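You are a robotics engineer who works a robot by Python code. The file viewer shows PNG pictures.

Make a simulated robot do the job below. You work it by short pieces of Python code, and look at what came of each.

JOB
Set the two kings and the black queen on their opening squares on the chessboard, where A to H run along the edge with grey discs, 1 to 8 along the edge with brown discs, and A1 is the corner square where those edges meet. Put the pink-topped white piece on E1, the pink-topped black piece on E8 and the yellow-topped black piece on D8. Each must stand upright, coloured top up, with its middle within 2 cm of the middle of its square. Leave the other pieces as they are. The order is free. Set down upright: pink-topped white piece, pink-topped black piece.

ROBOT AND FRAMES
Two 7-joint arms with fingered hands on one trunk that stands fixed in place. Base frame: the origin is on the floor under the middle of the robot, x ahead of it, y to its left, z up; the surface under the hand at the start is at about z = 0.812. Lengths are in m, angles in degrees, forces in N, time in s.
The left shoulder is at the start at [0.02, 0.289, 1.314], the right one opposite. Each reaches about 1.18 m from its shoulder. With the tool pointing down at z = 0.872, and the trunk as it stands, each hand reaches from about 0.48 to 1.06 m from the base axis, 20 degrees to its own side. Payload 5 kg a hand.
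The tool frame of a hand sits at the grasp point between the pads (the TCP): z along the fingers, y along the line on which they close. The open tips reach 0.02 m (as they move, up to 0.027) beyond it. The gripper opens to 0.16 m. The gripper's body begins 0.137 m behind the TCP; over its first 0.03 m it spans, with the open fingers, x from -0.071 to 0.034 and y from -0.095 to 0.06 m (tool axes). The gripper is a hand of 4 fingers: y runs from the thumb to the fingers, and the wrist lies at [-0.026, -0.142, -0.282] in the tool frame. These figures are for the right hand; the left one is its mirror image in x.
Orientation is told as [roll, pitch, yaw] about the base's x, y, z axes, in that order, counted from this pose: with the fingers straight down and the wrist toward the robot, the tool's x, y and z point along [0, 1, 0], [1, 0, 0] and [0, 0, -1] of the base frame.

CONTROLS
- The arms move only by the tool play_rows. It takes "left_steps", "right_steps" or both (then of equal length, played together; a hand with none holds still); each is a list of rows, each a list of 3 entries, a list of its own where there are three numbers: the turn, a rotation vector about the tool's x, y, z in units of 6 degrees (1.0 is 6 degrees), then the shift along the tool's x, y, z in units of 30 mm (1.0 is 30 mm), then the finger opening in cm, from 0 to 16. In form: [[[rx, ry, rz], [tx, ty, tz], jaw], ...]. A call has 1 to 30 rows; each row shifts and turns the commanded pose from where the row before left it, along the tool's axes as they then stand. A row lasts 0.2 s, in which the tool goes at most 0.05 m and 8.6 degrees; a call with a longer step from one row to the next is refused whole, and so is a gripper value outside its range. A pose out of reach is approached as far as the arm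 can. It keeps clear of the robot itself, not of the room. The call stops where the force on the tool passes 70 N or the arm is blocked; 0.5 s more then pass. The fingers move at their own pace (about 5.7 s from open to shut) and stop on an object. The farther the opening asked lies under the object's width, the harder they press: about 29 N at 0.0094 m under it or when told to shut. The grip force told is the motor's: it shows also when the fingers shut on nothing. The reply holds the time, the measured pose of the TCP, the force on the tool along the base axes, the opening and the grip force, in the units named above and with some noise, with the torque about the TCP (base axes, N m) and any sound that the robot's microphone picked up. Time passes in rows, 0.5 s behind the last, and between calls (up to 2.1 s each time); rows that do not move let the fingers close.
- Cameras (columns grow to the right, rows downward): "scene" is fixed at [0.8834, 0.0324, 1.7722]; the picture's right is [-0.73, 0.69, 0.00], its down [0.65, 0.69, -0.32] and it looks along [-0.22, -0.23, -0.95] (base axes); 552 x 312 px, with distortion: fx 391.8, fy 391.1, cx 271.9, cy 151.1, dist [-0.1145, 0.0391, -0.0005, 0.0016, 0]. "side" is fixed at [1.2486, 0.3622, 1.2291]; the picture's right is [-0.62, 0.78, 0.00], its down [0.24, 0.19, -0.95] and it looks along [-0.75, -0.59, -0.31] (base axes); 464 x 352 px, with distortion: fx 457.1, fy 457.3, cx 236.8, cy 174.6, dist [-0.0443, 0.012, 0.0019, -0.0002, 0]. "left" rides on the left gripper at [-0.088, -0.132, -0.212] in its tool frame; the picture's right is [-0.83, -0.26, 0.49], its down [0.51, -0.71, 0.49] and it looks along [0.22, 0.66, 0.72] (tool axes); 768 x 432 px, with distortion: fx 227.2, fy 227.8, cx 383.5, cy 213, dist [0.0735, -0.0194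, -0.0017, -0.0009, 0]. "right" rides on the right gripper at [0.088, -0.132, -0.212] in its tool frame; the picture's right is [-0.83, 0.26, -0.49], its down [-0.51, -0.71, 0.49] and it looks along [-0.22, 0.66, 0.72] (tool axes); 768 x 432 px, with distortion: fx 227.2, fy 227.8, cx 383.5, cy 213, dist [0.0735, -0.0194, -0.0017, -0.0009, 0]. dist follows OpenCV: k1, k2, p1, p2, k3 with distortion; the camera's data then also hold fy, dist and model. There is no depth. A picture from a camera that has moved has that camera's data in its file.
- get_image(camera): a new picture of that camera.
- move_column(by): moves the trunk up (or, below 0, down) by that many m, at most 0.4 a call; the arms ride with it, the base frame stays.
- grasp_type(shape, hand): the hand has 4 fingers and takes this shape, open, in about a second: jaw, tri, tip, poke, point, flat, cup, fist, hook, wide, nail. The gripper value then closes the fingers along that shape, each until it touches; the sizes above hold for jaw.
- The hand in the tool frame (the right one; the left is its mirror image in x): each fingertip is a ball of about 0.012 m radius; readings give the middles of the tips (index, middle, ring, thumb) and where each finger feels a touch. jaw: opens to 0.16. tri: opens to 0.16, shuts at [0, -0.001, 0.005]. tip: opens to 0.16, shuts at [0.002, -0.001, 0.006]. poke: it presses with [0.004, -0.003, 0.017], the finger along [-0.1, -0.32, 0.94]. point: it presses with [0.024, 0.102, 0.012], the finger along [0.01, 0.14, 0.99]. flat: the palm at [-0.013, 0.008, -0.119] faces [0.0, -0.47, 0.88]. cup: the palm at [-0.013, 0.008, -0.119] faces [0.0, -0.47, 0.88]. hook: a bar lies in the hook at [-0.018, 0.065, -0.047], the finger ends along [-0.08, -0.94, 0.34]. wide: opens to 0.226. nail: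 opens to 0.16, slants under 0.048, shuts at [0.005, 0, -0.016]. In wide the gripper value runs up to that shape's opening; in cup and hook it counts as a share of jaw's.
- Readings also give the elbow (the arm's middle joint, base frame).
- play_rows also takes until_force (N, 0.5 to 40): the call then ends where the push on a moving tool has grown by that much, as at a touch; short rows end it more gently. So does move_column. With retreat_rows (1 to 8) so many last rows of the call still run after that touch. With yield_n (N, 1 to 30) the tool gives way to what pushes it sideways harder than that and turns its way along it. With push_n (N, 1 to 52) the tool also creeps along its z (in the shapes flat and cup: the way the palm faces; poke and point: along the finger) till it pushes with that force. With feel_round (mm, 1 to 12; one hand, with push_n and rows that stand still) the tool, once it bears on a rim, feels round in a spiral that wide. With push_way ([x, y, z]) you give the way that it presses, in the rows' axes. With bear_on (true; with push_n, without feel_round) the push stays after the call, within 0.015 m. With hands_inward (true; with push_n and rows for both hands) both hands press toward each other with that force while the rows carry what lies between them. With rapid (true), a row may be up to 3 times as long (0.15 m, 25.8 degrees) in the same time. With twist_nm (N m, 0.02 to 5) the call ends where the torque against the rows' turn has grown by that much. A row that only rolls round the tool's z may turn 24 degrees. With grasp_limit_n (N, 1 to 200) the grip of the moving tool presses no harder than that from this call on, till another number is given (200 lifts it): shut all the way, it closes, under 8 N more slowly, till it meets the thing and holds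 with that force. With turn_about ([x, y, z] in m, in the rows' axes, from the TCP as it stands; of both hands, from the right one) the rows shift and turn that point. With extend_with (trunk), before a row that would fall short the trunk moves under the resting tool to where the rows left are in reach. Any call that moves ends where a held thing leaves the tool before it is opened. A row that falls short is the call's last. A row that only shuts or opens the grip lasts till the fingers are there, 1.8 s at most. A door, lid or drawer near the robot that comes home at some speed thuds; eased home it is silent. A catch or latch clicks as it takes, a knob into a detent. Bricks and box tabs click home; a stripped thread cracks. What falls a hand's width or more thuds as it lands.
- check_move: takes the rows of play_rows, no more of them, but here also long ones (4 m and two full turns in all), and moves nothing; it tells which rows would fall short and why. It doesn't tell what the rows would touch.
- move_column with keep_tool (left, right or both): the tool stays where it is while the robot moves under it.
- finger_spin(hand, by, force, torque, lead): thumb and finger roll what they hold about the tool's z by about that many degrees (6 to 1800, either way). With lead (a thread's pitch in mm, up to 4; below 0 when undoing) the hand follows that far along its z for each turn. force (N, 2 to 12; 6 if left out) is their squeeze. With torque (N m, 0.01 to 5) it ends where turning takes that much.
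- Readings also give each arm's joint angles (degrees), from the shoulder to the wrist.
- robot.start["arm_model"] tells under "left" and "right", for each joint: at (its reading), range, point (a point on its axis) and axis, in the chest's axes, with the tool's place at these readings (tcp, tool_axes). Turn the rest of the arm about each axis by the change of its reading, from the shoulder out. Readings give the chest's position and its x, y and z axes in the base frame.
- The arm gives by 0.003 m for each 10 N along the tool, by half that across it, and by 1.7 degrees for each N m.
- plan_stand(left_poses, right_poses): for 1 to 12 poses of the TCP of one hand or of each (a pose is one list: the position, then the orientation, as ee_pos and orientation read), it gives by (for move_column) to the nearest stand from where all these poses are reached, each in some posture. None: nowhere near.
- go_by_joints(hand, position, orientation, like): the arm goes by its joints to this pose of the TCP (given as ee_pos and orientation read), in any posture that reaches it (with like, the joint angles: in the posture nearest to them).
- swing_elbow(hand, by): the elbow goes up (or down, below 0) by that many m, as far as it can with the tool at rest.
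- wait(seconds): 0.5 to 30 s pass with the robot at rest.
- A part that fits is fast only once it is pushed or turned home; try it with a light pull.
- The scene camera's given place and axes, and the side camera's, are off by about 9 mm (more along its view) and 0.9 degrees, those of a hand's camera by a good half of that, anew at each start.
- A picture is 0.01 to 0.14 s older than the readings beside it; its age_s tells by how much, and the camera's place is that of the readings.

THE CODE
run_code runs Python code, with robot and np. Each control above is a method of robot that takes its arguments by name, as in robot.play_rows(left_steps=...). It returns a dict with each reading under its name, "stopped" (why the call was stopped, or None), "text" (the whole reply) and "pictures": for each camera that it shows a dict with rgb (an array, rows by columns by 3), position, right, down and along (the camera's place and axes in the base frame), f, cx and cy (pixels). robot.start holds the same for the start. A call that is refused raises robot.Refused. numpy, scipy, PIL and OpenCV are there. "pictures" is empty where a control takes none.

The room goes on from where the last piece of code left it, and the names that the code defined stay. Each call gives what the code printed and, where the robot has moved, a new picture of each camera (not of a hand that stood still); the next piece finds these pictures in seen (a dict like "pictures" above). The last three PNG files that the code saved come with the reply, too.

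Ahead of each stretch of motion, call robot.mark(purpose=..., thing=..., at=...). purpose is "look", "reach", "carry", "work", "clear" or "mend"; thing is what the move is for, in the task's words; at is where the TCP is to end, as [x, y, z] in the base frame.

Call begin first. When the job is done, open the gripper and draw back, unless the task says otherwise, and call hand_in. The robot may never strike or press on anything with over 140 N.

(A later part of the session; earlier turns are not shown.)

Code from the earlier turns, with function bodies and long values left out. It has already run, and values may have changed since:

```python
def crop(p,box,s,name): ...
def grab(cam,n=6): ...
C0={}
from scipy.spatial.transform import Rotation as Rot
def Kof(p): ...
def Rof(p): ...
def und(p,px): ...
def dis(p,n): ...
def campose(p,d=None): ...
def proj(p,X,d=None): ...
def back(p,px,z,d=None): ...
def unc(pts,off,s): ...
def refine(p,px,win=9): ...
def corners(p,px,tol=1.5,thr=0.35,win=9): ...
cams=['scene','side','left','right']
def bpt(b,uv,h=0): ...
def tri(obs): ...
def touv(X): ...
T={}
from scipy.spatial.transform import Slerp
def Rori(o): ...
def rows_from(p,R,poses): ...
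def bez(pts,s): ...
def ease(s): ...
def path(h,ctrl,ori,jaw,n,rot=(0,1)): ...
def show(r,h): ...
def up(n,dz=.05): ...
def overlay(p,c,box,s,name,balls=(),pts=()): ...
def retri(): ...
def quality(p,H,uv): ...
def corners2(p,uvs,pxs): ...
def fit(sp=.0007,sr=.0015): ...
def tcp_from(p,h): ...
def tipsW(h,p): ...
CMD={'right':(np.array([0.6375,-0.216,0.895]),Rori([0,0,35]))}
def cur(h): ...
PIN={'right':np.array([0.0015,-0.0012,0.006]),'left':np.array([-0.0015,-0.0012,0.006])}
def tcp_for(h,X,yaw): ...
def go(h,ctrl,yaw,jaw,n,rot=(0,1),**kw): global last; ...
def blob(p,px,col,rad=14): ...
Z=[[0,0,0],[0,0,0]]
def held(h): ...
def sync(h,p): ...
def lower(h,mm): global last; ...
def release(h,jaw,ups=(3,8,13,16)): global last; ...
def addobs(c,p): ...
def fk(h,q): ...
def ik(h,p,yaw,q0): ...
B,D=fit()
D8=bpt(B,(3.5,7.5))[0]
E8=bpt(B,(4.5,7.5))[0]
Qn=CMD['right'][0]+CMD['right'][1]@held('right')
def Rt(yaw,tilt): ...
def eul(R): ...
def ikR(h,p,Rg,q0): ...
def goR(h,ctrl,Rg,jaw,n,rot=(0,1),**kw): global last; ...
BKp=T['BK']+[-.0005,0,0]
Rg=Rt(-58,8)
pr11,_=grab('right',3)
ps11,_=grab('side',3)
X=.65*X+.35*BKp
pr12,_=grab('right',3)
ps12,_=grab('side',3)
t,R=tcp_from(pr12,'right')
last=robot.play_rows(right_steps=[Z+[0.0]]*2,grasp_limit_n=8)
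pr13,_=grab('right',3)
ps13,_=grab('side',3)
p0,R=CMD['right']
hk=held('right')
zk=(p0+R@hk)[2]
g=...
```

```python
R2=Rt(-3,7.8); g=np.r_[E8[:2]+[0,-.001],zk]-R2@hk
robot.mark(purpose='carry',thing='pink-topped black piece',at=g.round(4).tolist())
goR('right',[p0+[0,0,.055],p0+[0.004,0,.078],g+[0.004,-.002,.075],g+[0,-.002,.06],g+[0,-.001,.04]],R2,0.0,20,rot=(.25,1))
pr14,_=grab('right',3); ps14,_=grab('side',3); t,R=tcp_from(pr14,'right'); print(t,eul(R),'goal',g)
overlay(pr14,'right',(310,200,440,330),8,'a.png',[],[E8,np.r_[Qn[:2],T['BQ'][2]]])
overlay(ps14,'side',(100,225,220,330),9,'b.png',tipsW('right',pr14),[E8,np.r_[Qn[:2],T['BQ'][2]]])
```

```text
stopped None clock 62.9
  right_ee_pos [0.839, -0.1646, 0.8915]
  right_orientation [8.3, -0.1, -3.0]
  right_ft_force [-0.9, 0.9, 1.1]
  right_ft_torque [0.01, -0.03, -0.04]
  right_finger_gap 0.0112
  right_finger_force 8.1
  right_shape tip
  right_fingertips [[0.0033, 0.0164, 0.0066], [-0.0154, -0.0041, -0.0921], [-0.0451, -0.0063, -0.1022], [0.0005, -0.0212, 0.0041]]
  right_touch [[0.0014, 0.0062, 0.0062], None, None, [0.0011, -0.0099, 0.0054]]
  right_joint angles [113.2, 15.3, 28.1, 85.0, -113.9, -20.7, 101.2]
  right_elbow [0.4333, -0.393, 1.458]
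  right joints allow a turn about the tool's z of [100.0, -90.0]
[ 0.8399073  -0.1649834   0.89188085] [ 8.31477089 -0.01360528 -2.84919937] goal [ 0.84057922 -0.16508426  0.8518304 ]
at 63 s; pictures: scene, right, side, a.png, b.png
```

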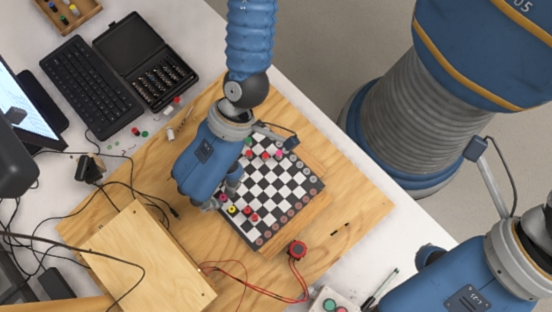

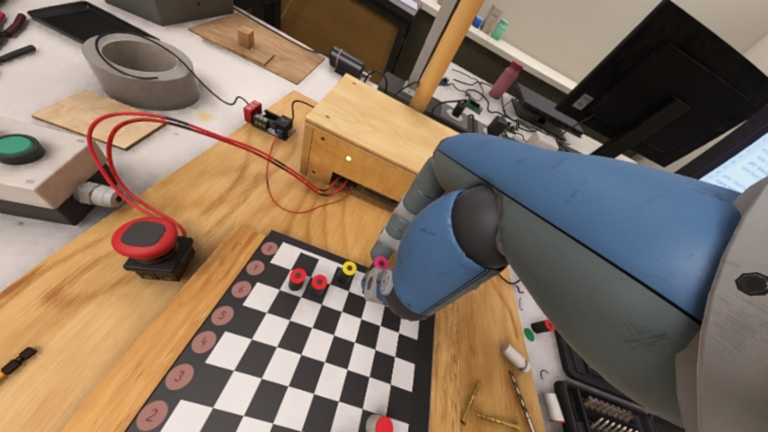

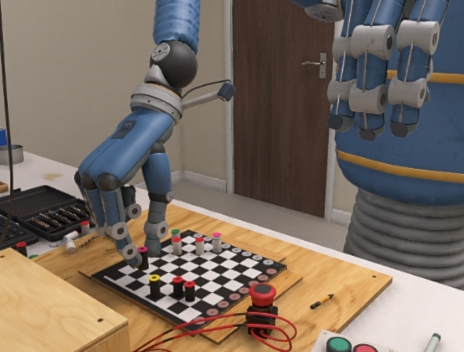

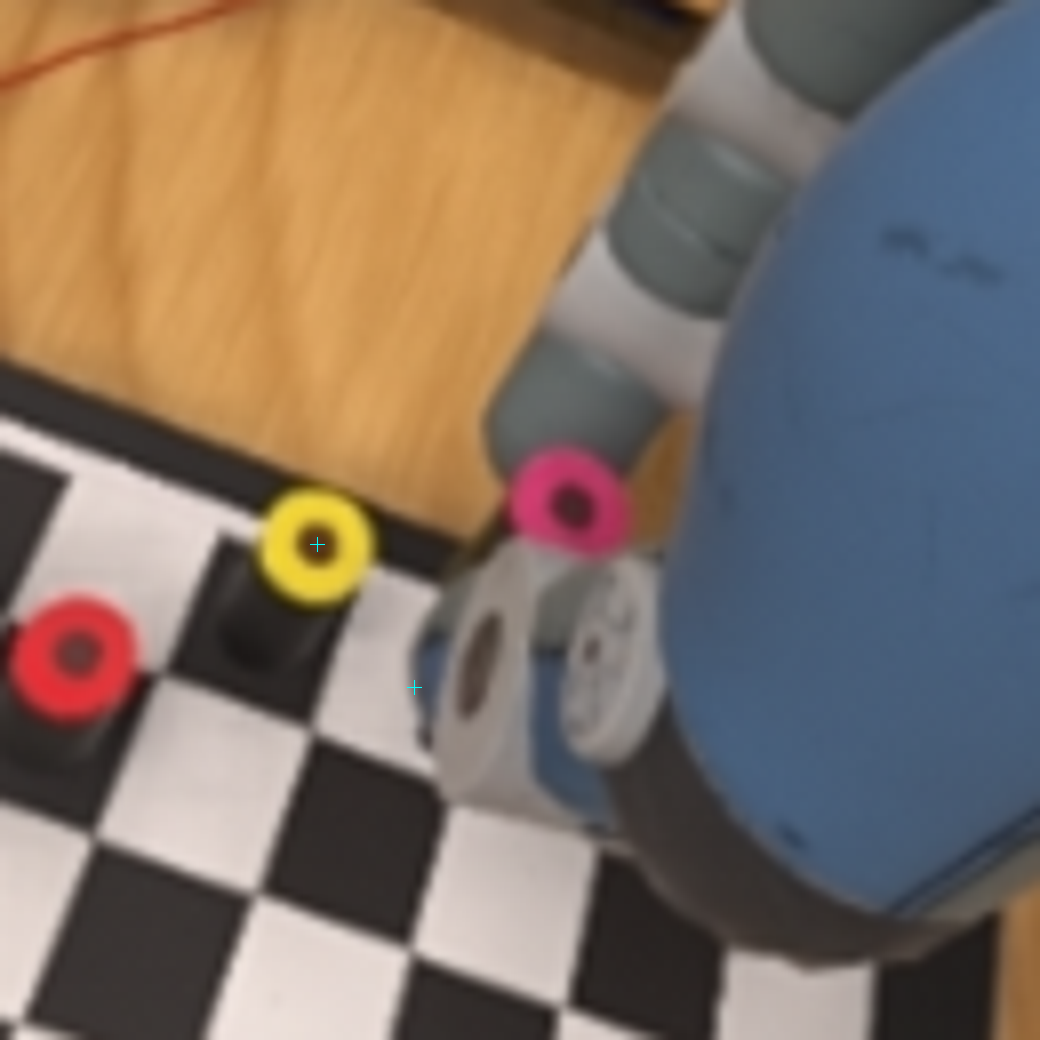

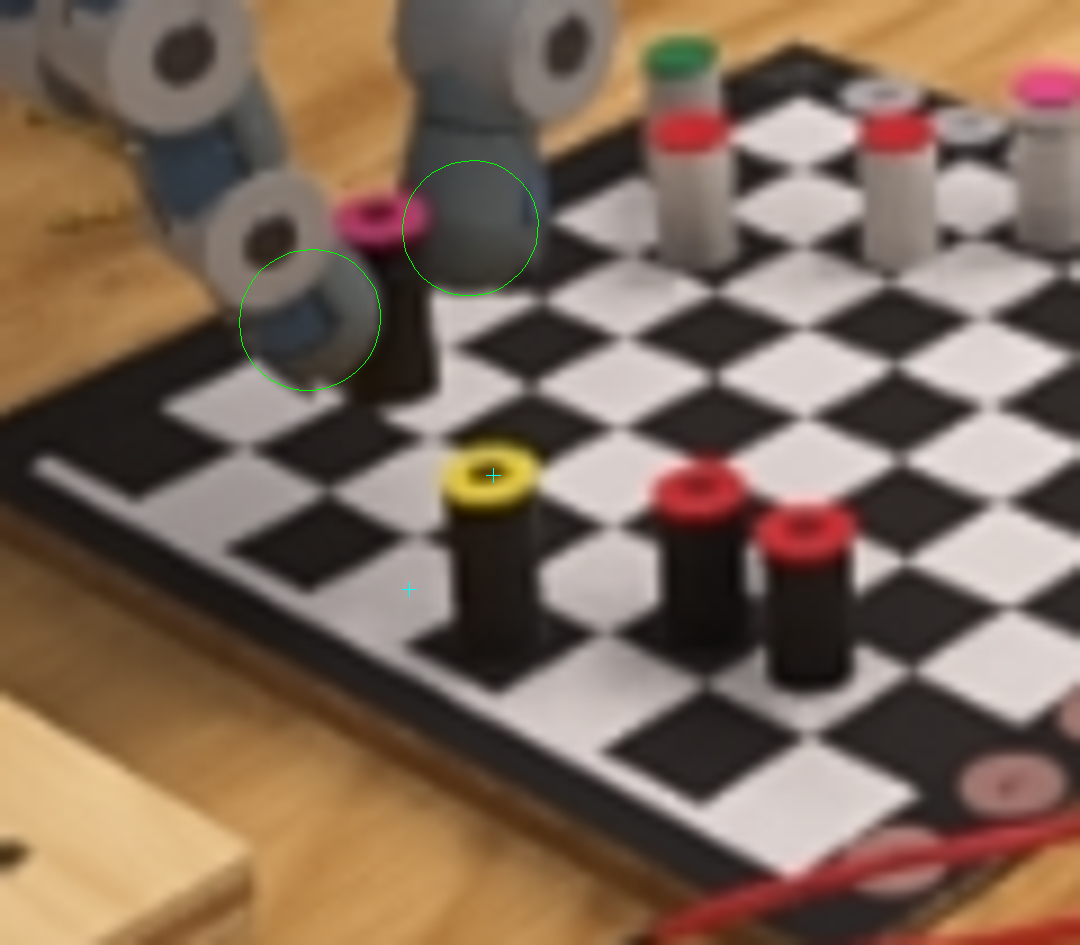

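```python
sync('right',pr14); p0,R=CMD['right']
dz=p0[2]-g[2]+.0015
fr=np.cumsum([3,4.9,4.9,4.9,4.9,4.9,4.5,3.5,2.5,1.5,1,.6,.4]); fr/=fr[-1]
poses=[(p0+f*np.array([g[0]-p0[0],0,-dz]),R,0.0) for f in fr]
last=robot.play_rows(right_steps=rows_from(p0,R,poses),until_force=2.5); show(last,'right')
pr15,_=grab('right',3); ps15,_=grab('side',3); sync('right',pr15); print(CMD['right'][0],g)
overlay(ps15,'side',(100,225,220,330),9,'b.png',[],[E8])
```

```text
stopped stopped in row 13 (right hand): the force on the tool changed by as much as was asked; the commanded pose now lies on the row's line, as far along as the tool got clock 66.3
  right_ee_pos [0.8413, -0.1663, 0.8543]
  right_orientation [8.2, -0.1, -2.8]
  right_ft_force [0.0, -0.7, 0.0]
  right_ft_torque [0.01, 0.01, 0.03]
  right_finger_gap 0.0112
  right_finger_force 7.7
  right_shape tip
  right_fingertips [[0.0033, 0.0164, 0.0066], [-0.0154, -0.0041, -0.0921], [-0.0451, -0.0063, -0.1022], [0.0001, -0.021, 0.0047]]
  right_touch [[0.0022, 0.0054, 0.0061], None, None, [0.0016, -0.0099, 0.0054]]
  right_joint angles [108.4, 15.8, 29.9, 82.5, -119.5, -21.5, 104.3]
  right_elbow [0.4444, -0.3932, 1.4254]
  right joints allow a turn about the tool's z of [90.0, -90.0]
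[ 0.84143216 -0.16613067  0.85301064] [ 0.84057922 -0.16508426  0.8518304 ]
at 66 s; pictures: scene, right, side, b.png
```

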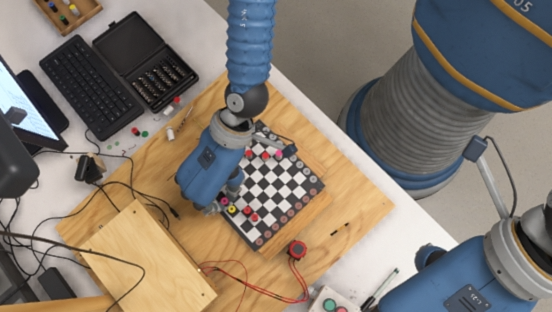

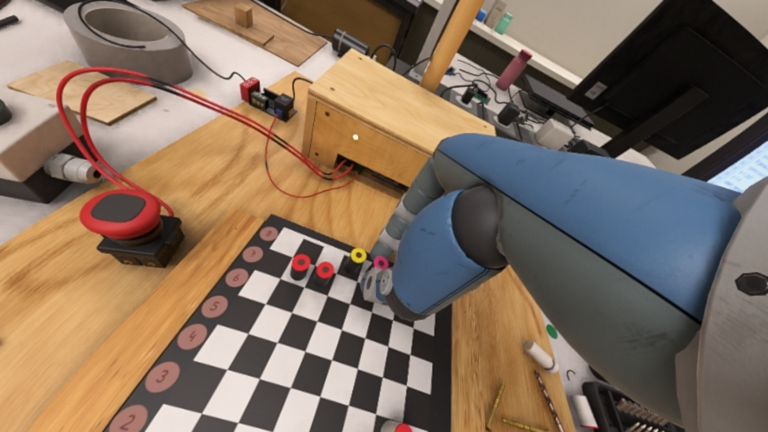

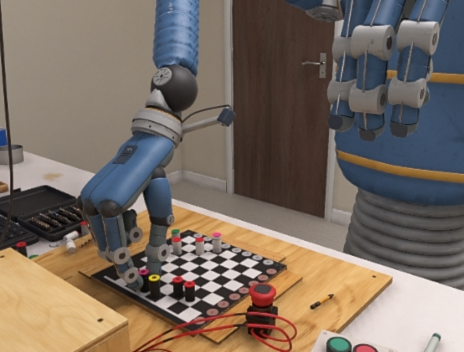

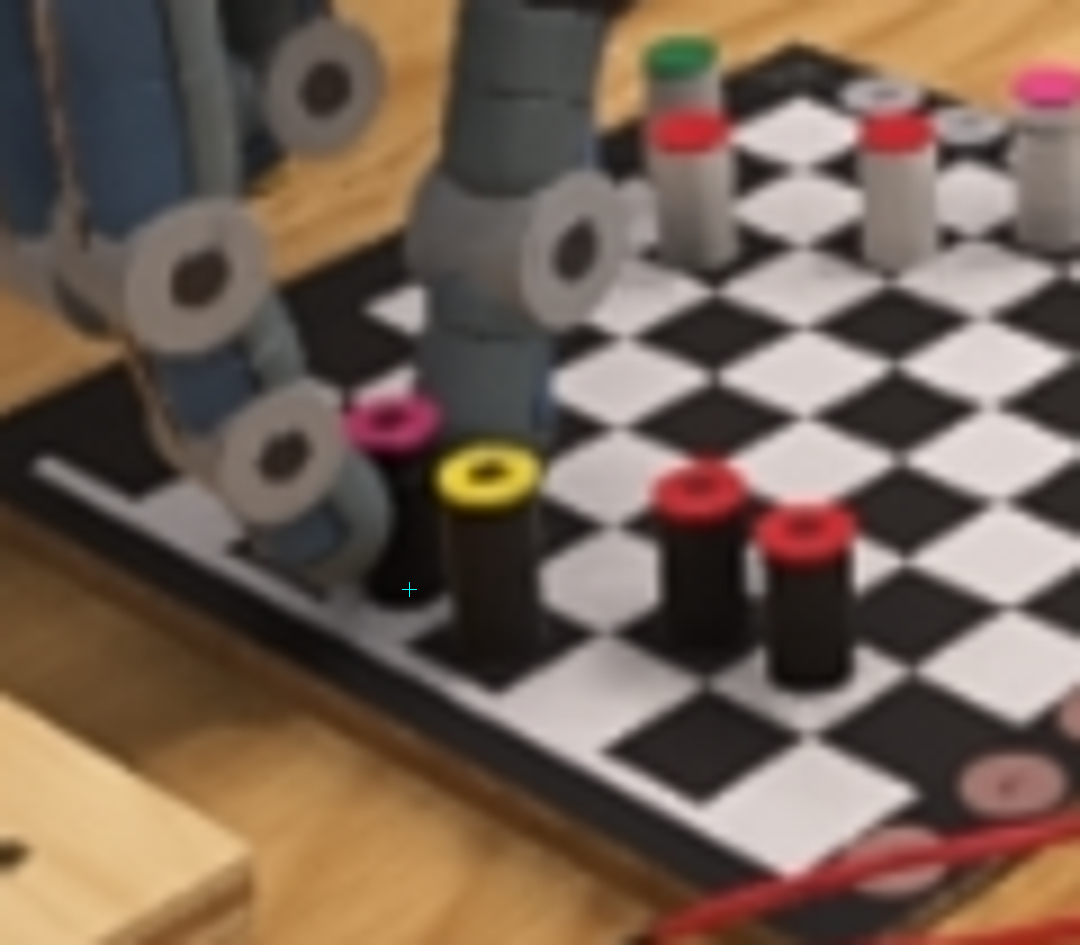

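```python
pc15,_=grab('scene',3)
Xg=E8+[0,0,.0345]
ob=[(p,D[c],blob(p,proj(p,Xg,D[c])[0],'pink',12)) for c,p in (('side',ps15),('scene',pc15))]
X,e=tri(ob); print(X,X[2]-B[2],e)
ob=[(p,D[c],blob(p,proj(p,T['BK'],D[c])[0],'pink',7)) for c,p in (('side',C0['side']),('scene',C0['scene']))]
X,e=tri(ob); print(X,X[2]-B[2],e)
print(tcp_from(pr15,'right')[0],tcp_from(seen['right'],'right')[0])
```

```text
[ 0.84002449 -0.16257899  0.85826921] 0.0347712214885153 0.050730183938725304
[ 0.84448109 -0.08416012  0.85754687] 0.034048881962761346 0.12318683286613918
[ 0.84156431 -0.16596135  0.85172129] [ 0.84156431 -0.16596135  0.85172129]
at 66 s; pictures: none, as the robot has not moved
```

```python
p0,R=CMD['right']; end=np.array([0.78,-0.30,1.03])
robot.mark(purpose='clear',thing='pink-topped black piece',at=end.tolist())
poses=[(p0,R,3.2),(p0,R,3.2)]+[(p0+[0,0,h],R,3.2) for h in (.003,.011,.024,.041)]
p1=poses[-1][0]; sl=Slerp([0,1],Rot.from_matrix([R,Rt(-3,4)])); n=12
for i in range(1,n+1):
    s=i/n; u=ease(s)+.9*s*(1-s)**2
    poses.append((bez([p1,p1+[0,0,.075],end+[.025,.06,-.02],end],u),sl(ease(s)).as_matrix(),3.2 if i<2 else 9.0))
last=robot.play_rows(right_steps=rows_from(p0,R,poses)); CMD.pop('right'); print(last['text'])
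F={c:grab(c,4)[0] for c in cams}
for n,sq,col,h in (('white king',(4.5,.5),'pink',.0348),('black king',(4.5,7.5),'pink',.0345),('black queen',(3.5,7.5),'yellow',.0336)):
    S=bpt(B,sq)[0]
    X,e=tri([(F[c],D[c],blob(F[c],proj(F[c],S+[0,0,h],D[c])[0],col,9)) for c in ('scene','side')])
    print(n,'off mm',((X-S)*1000).round(1),'uv',touv(X).round(2),round(e,2))
crop(F['scene'],(180,110,340,265),7,'a.png'); crop(F['side'],(80,205,300,345),6,'b.png'); crop(F['left'],(500,155,768,375),4,'c.png')
```

```text
clock: 71.7
left_ee_pos: [0.7685, 0.1826, 1.1519]
left_orientation: [0.1, 0.0, 0.0]
left_ft_force: [-0.1, 0.6, -0.3]
left_ft_torque: [-0.05, -0.01, 0.01]
left_finger_gap: 0.1597
left_finger_force: 0.0
left_shape: jaw
left_fingertips: [[-0.0114, 0.091, 0.005], [0.0192, 0.0921, 0.0054], [0.0487, 0.093, 0.0002], [0.0, -0.0936, 0.0026]]
left_joint angles: [149.4, -12.2, -1.3, 99.0, 24.4, -13.9, -13.0]
left_elbow: [0.2754, 0.1935, 1.6745]
right_ee_pos: [0.7803, -0.3001, 1.0303]
right_orientation: [4.0, 0.1, -3.1]
right_ft_force: [-0.5, -0.4, 0.3]
right_ft_torque: [0.0, 0.02, -0.04]
right_finger_gap: 0.0888
right_finger_force: 0.0
right_shape: tip
right_fingertips: [[0.001, 0.0567, 0.0056], [-0.0163, -0.006, -0.0738], [-0.0451, -0.0114, -0.0873], [-0.0007, -0.0586, 0.0047]]
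right_joint angles: [134.6, 25.6, 18.8, 100.1, -97.3, -20.7, 79.5]
right_elbow: [0.3331, -0.4718, 1.5801]
right joints allow a turn about the tool's z of: [140.0, -10.0]
trunk travel left (down, up): [-0.316, 0.374]
chest position: [0.0107, -0.0026, 1.3132]
chest axes: [[1.0, 0.0, -0.0082], [0.0, 1.0, 0.0015], [0.0082, -0.0015, 1.0]]
white king off mm [ 0.1 -0.8 32.9] uv [4.53 0.5 ] 0.13
black king off mm [ 1.3 -0.7 33.6] uv [4.53 7.55] 0.15
black queen off mm [ 1.4  1.4 34.2] uv [3.44 7.56] 0.32
at 72 s; pictures: scene, right, side, a.png, b.png, c.png
```

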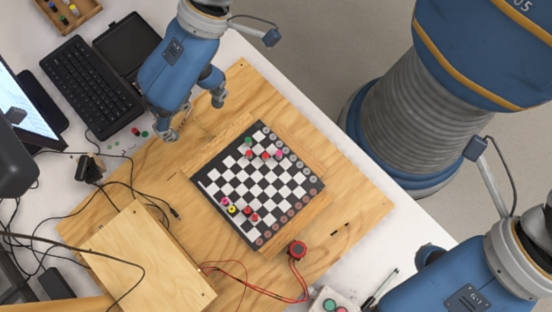

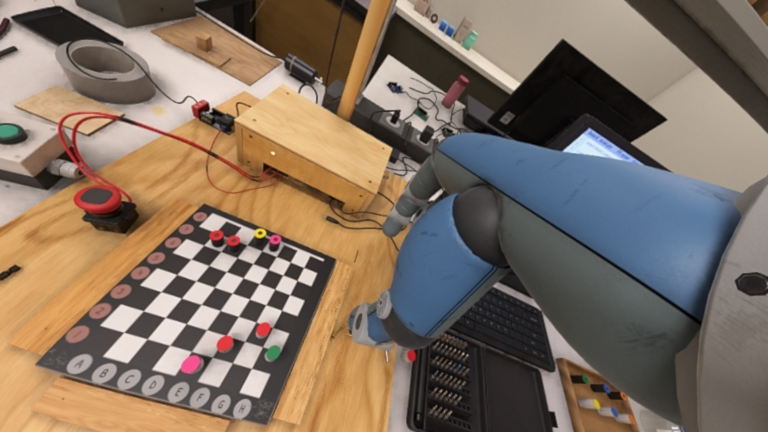

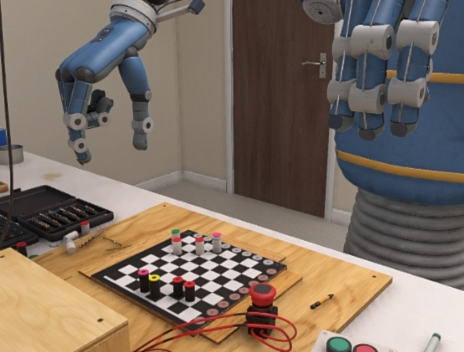

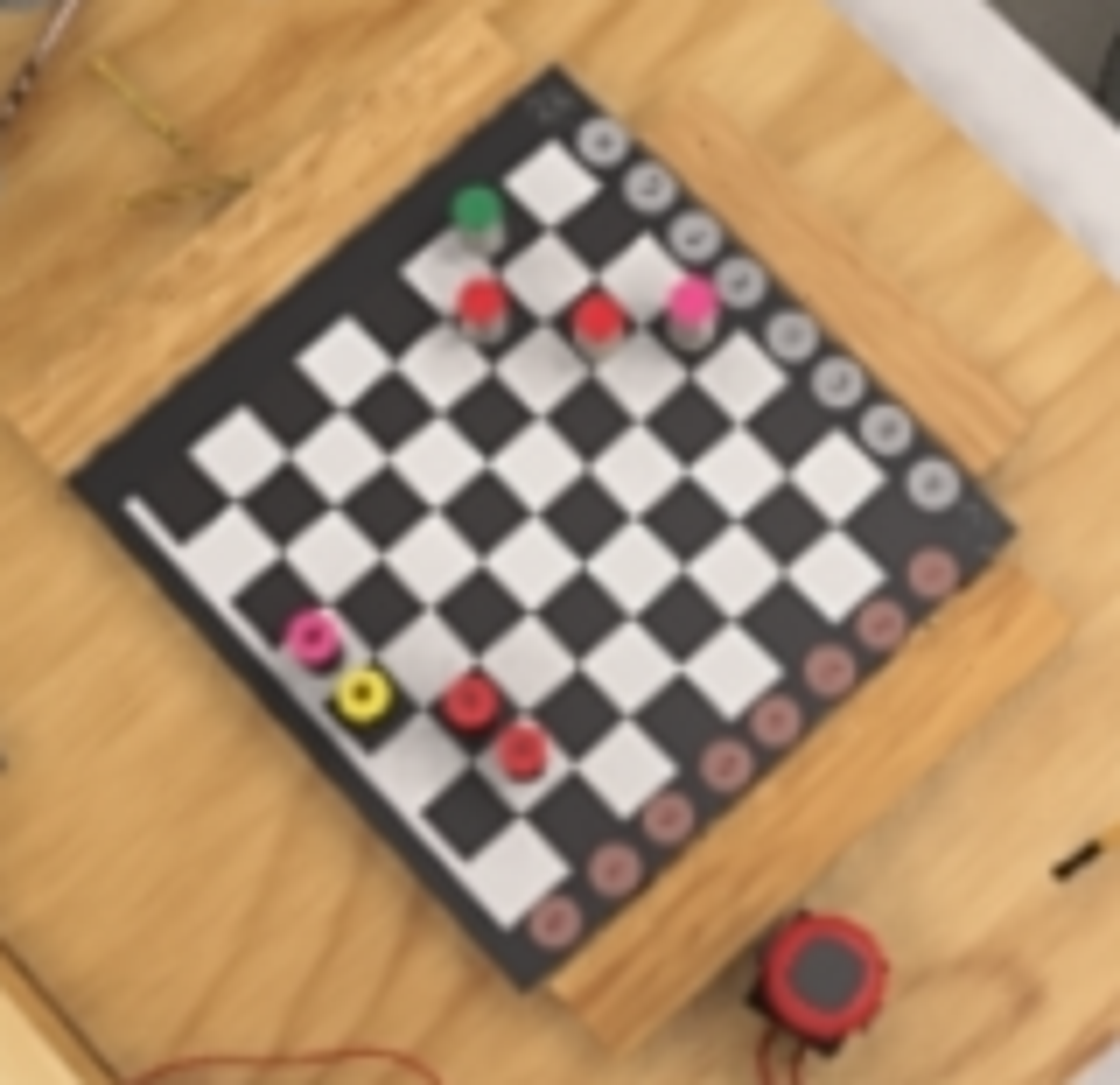

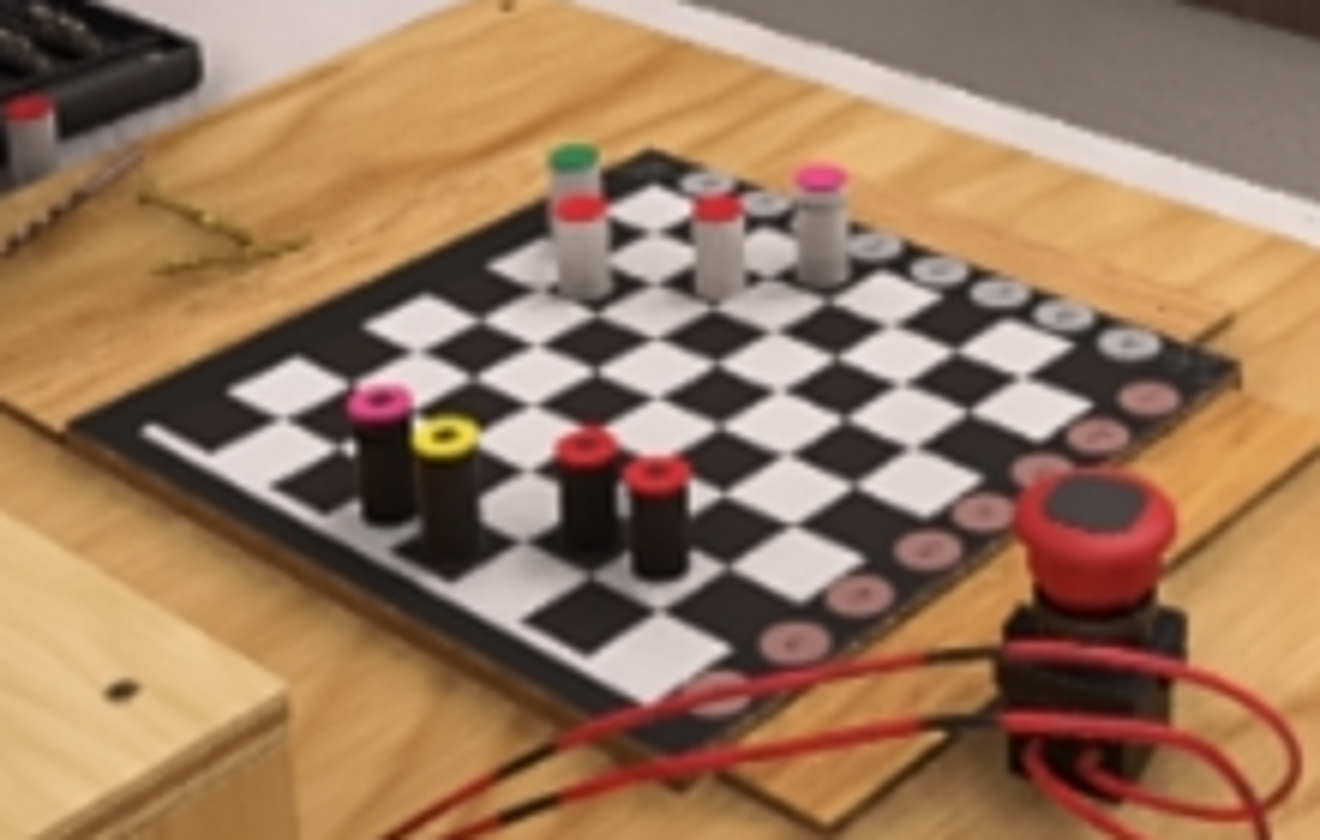

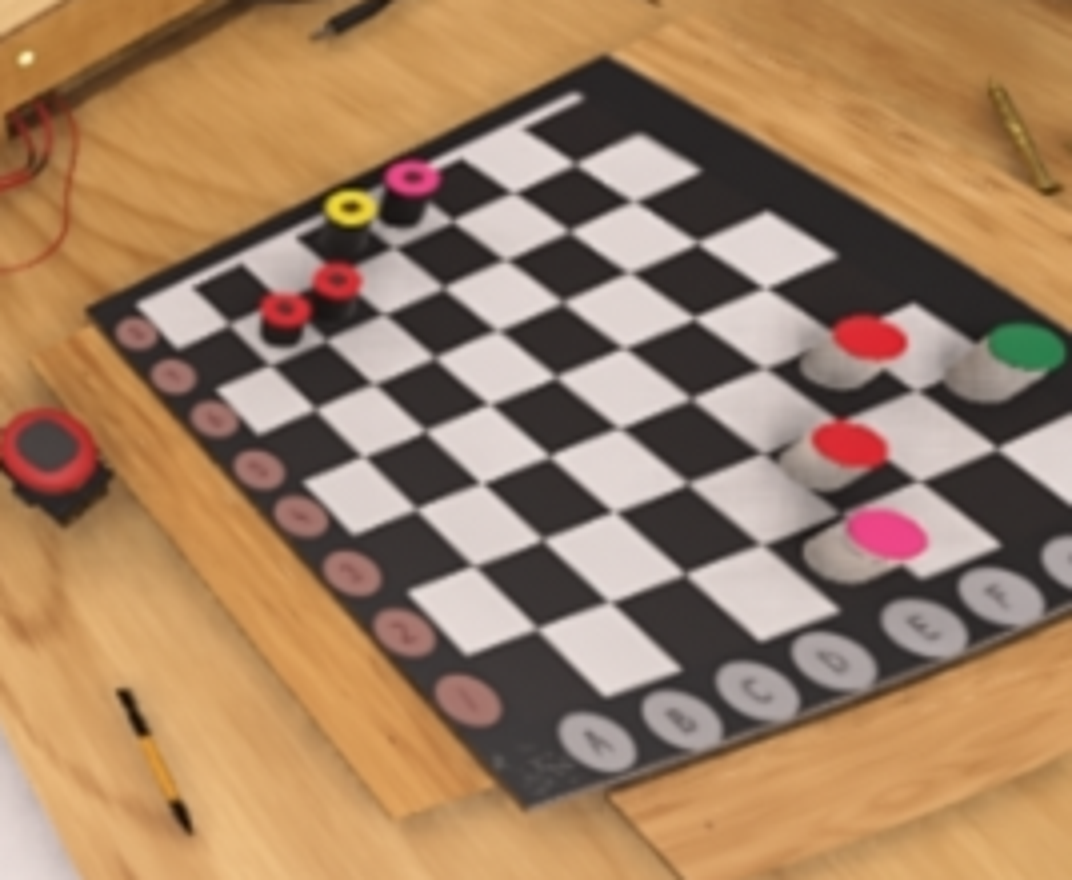

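Request:
hand_in()

```text
Handed in.
```

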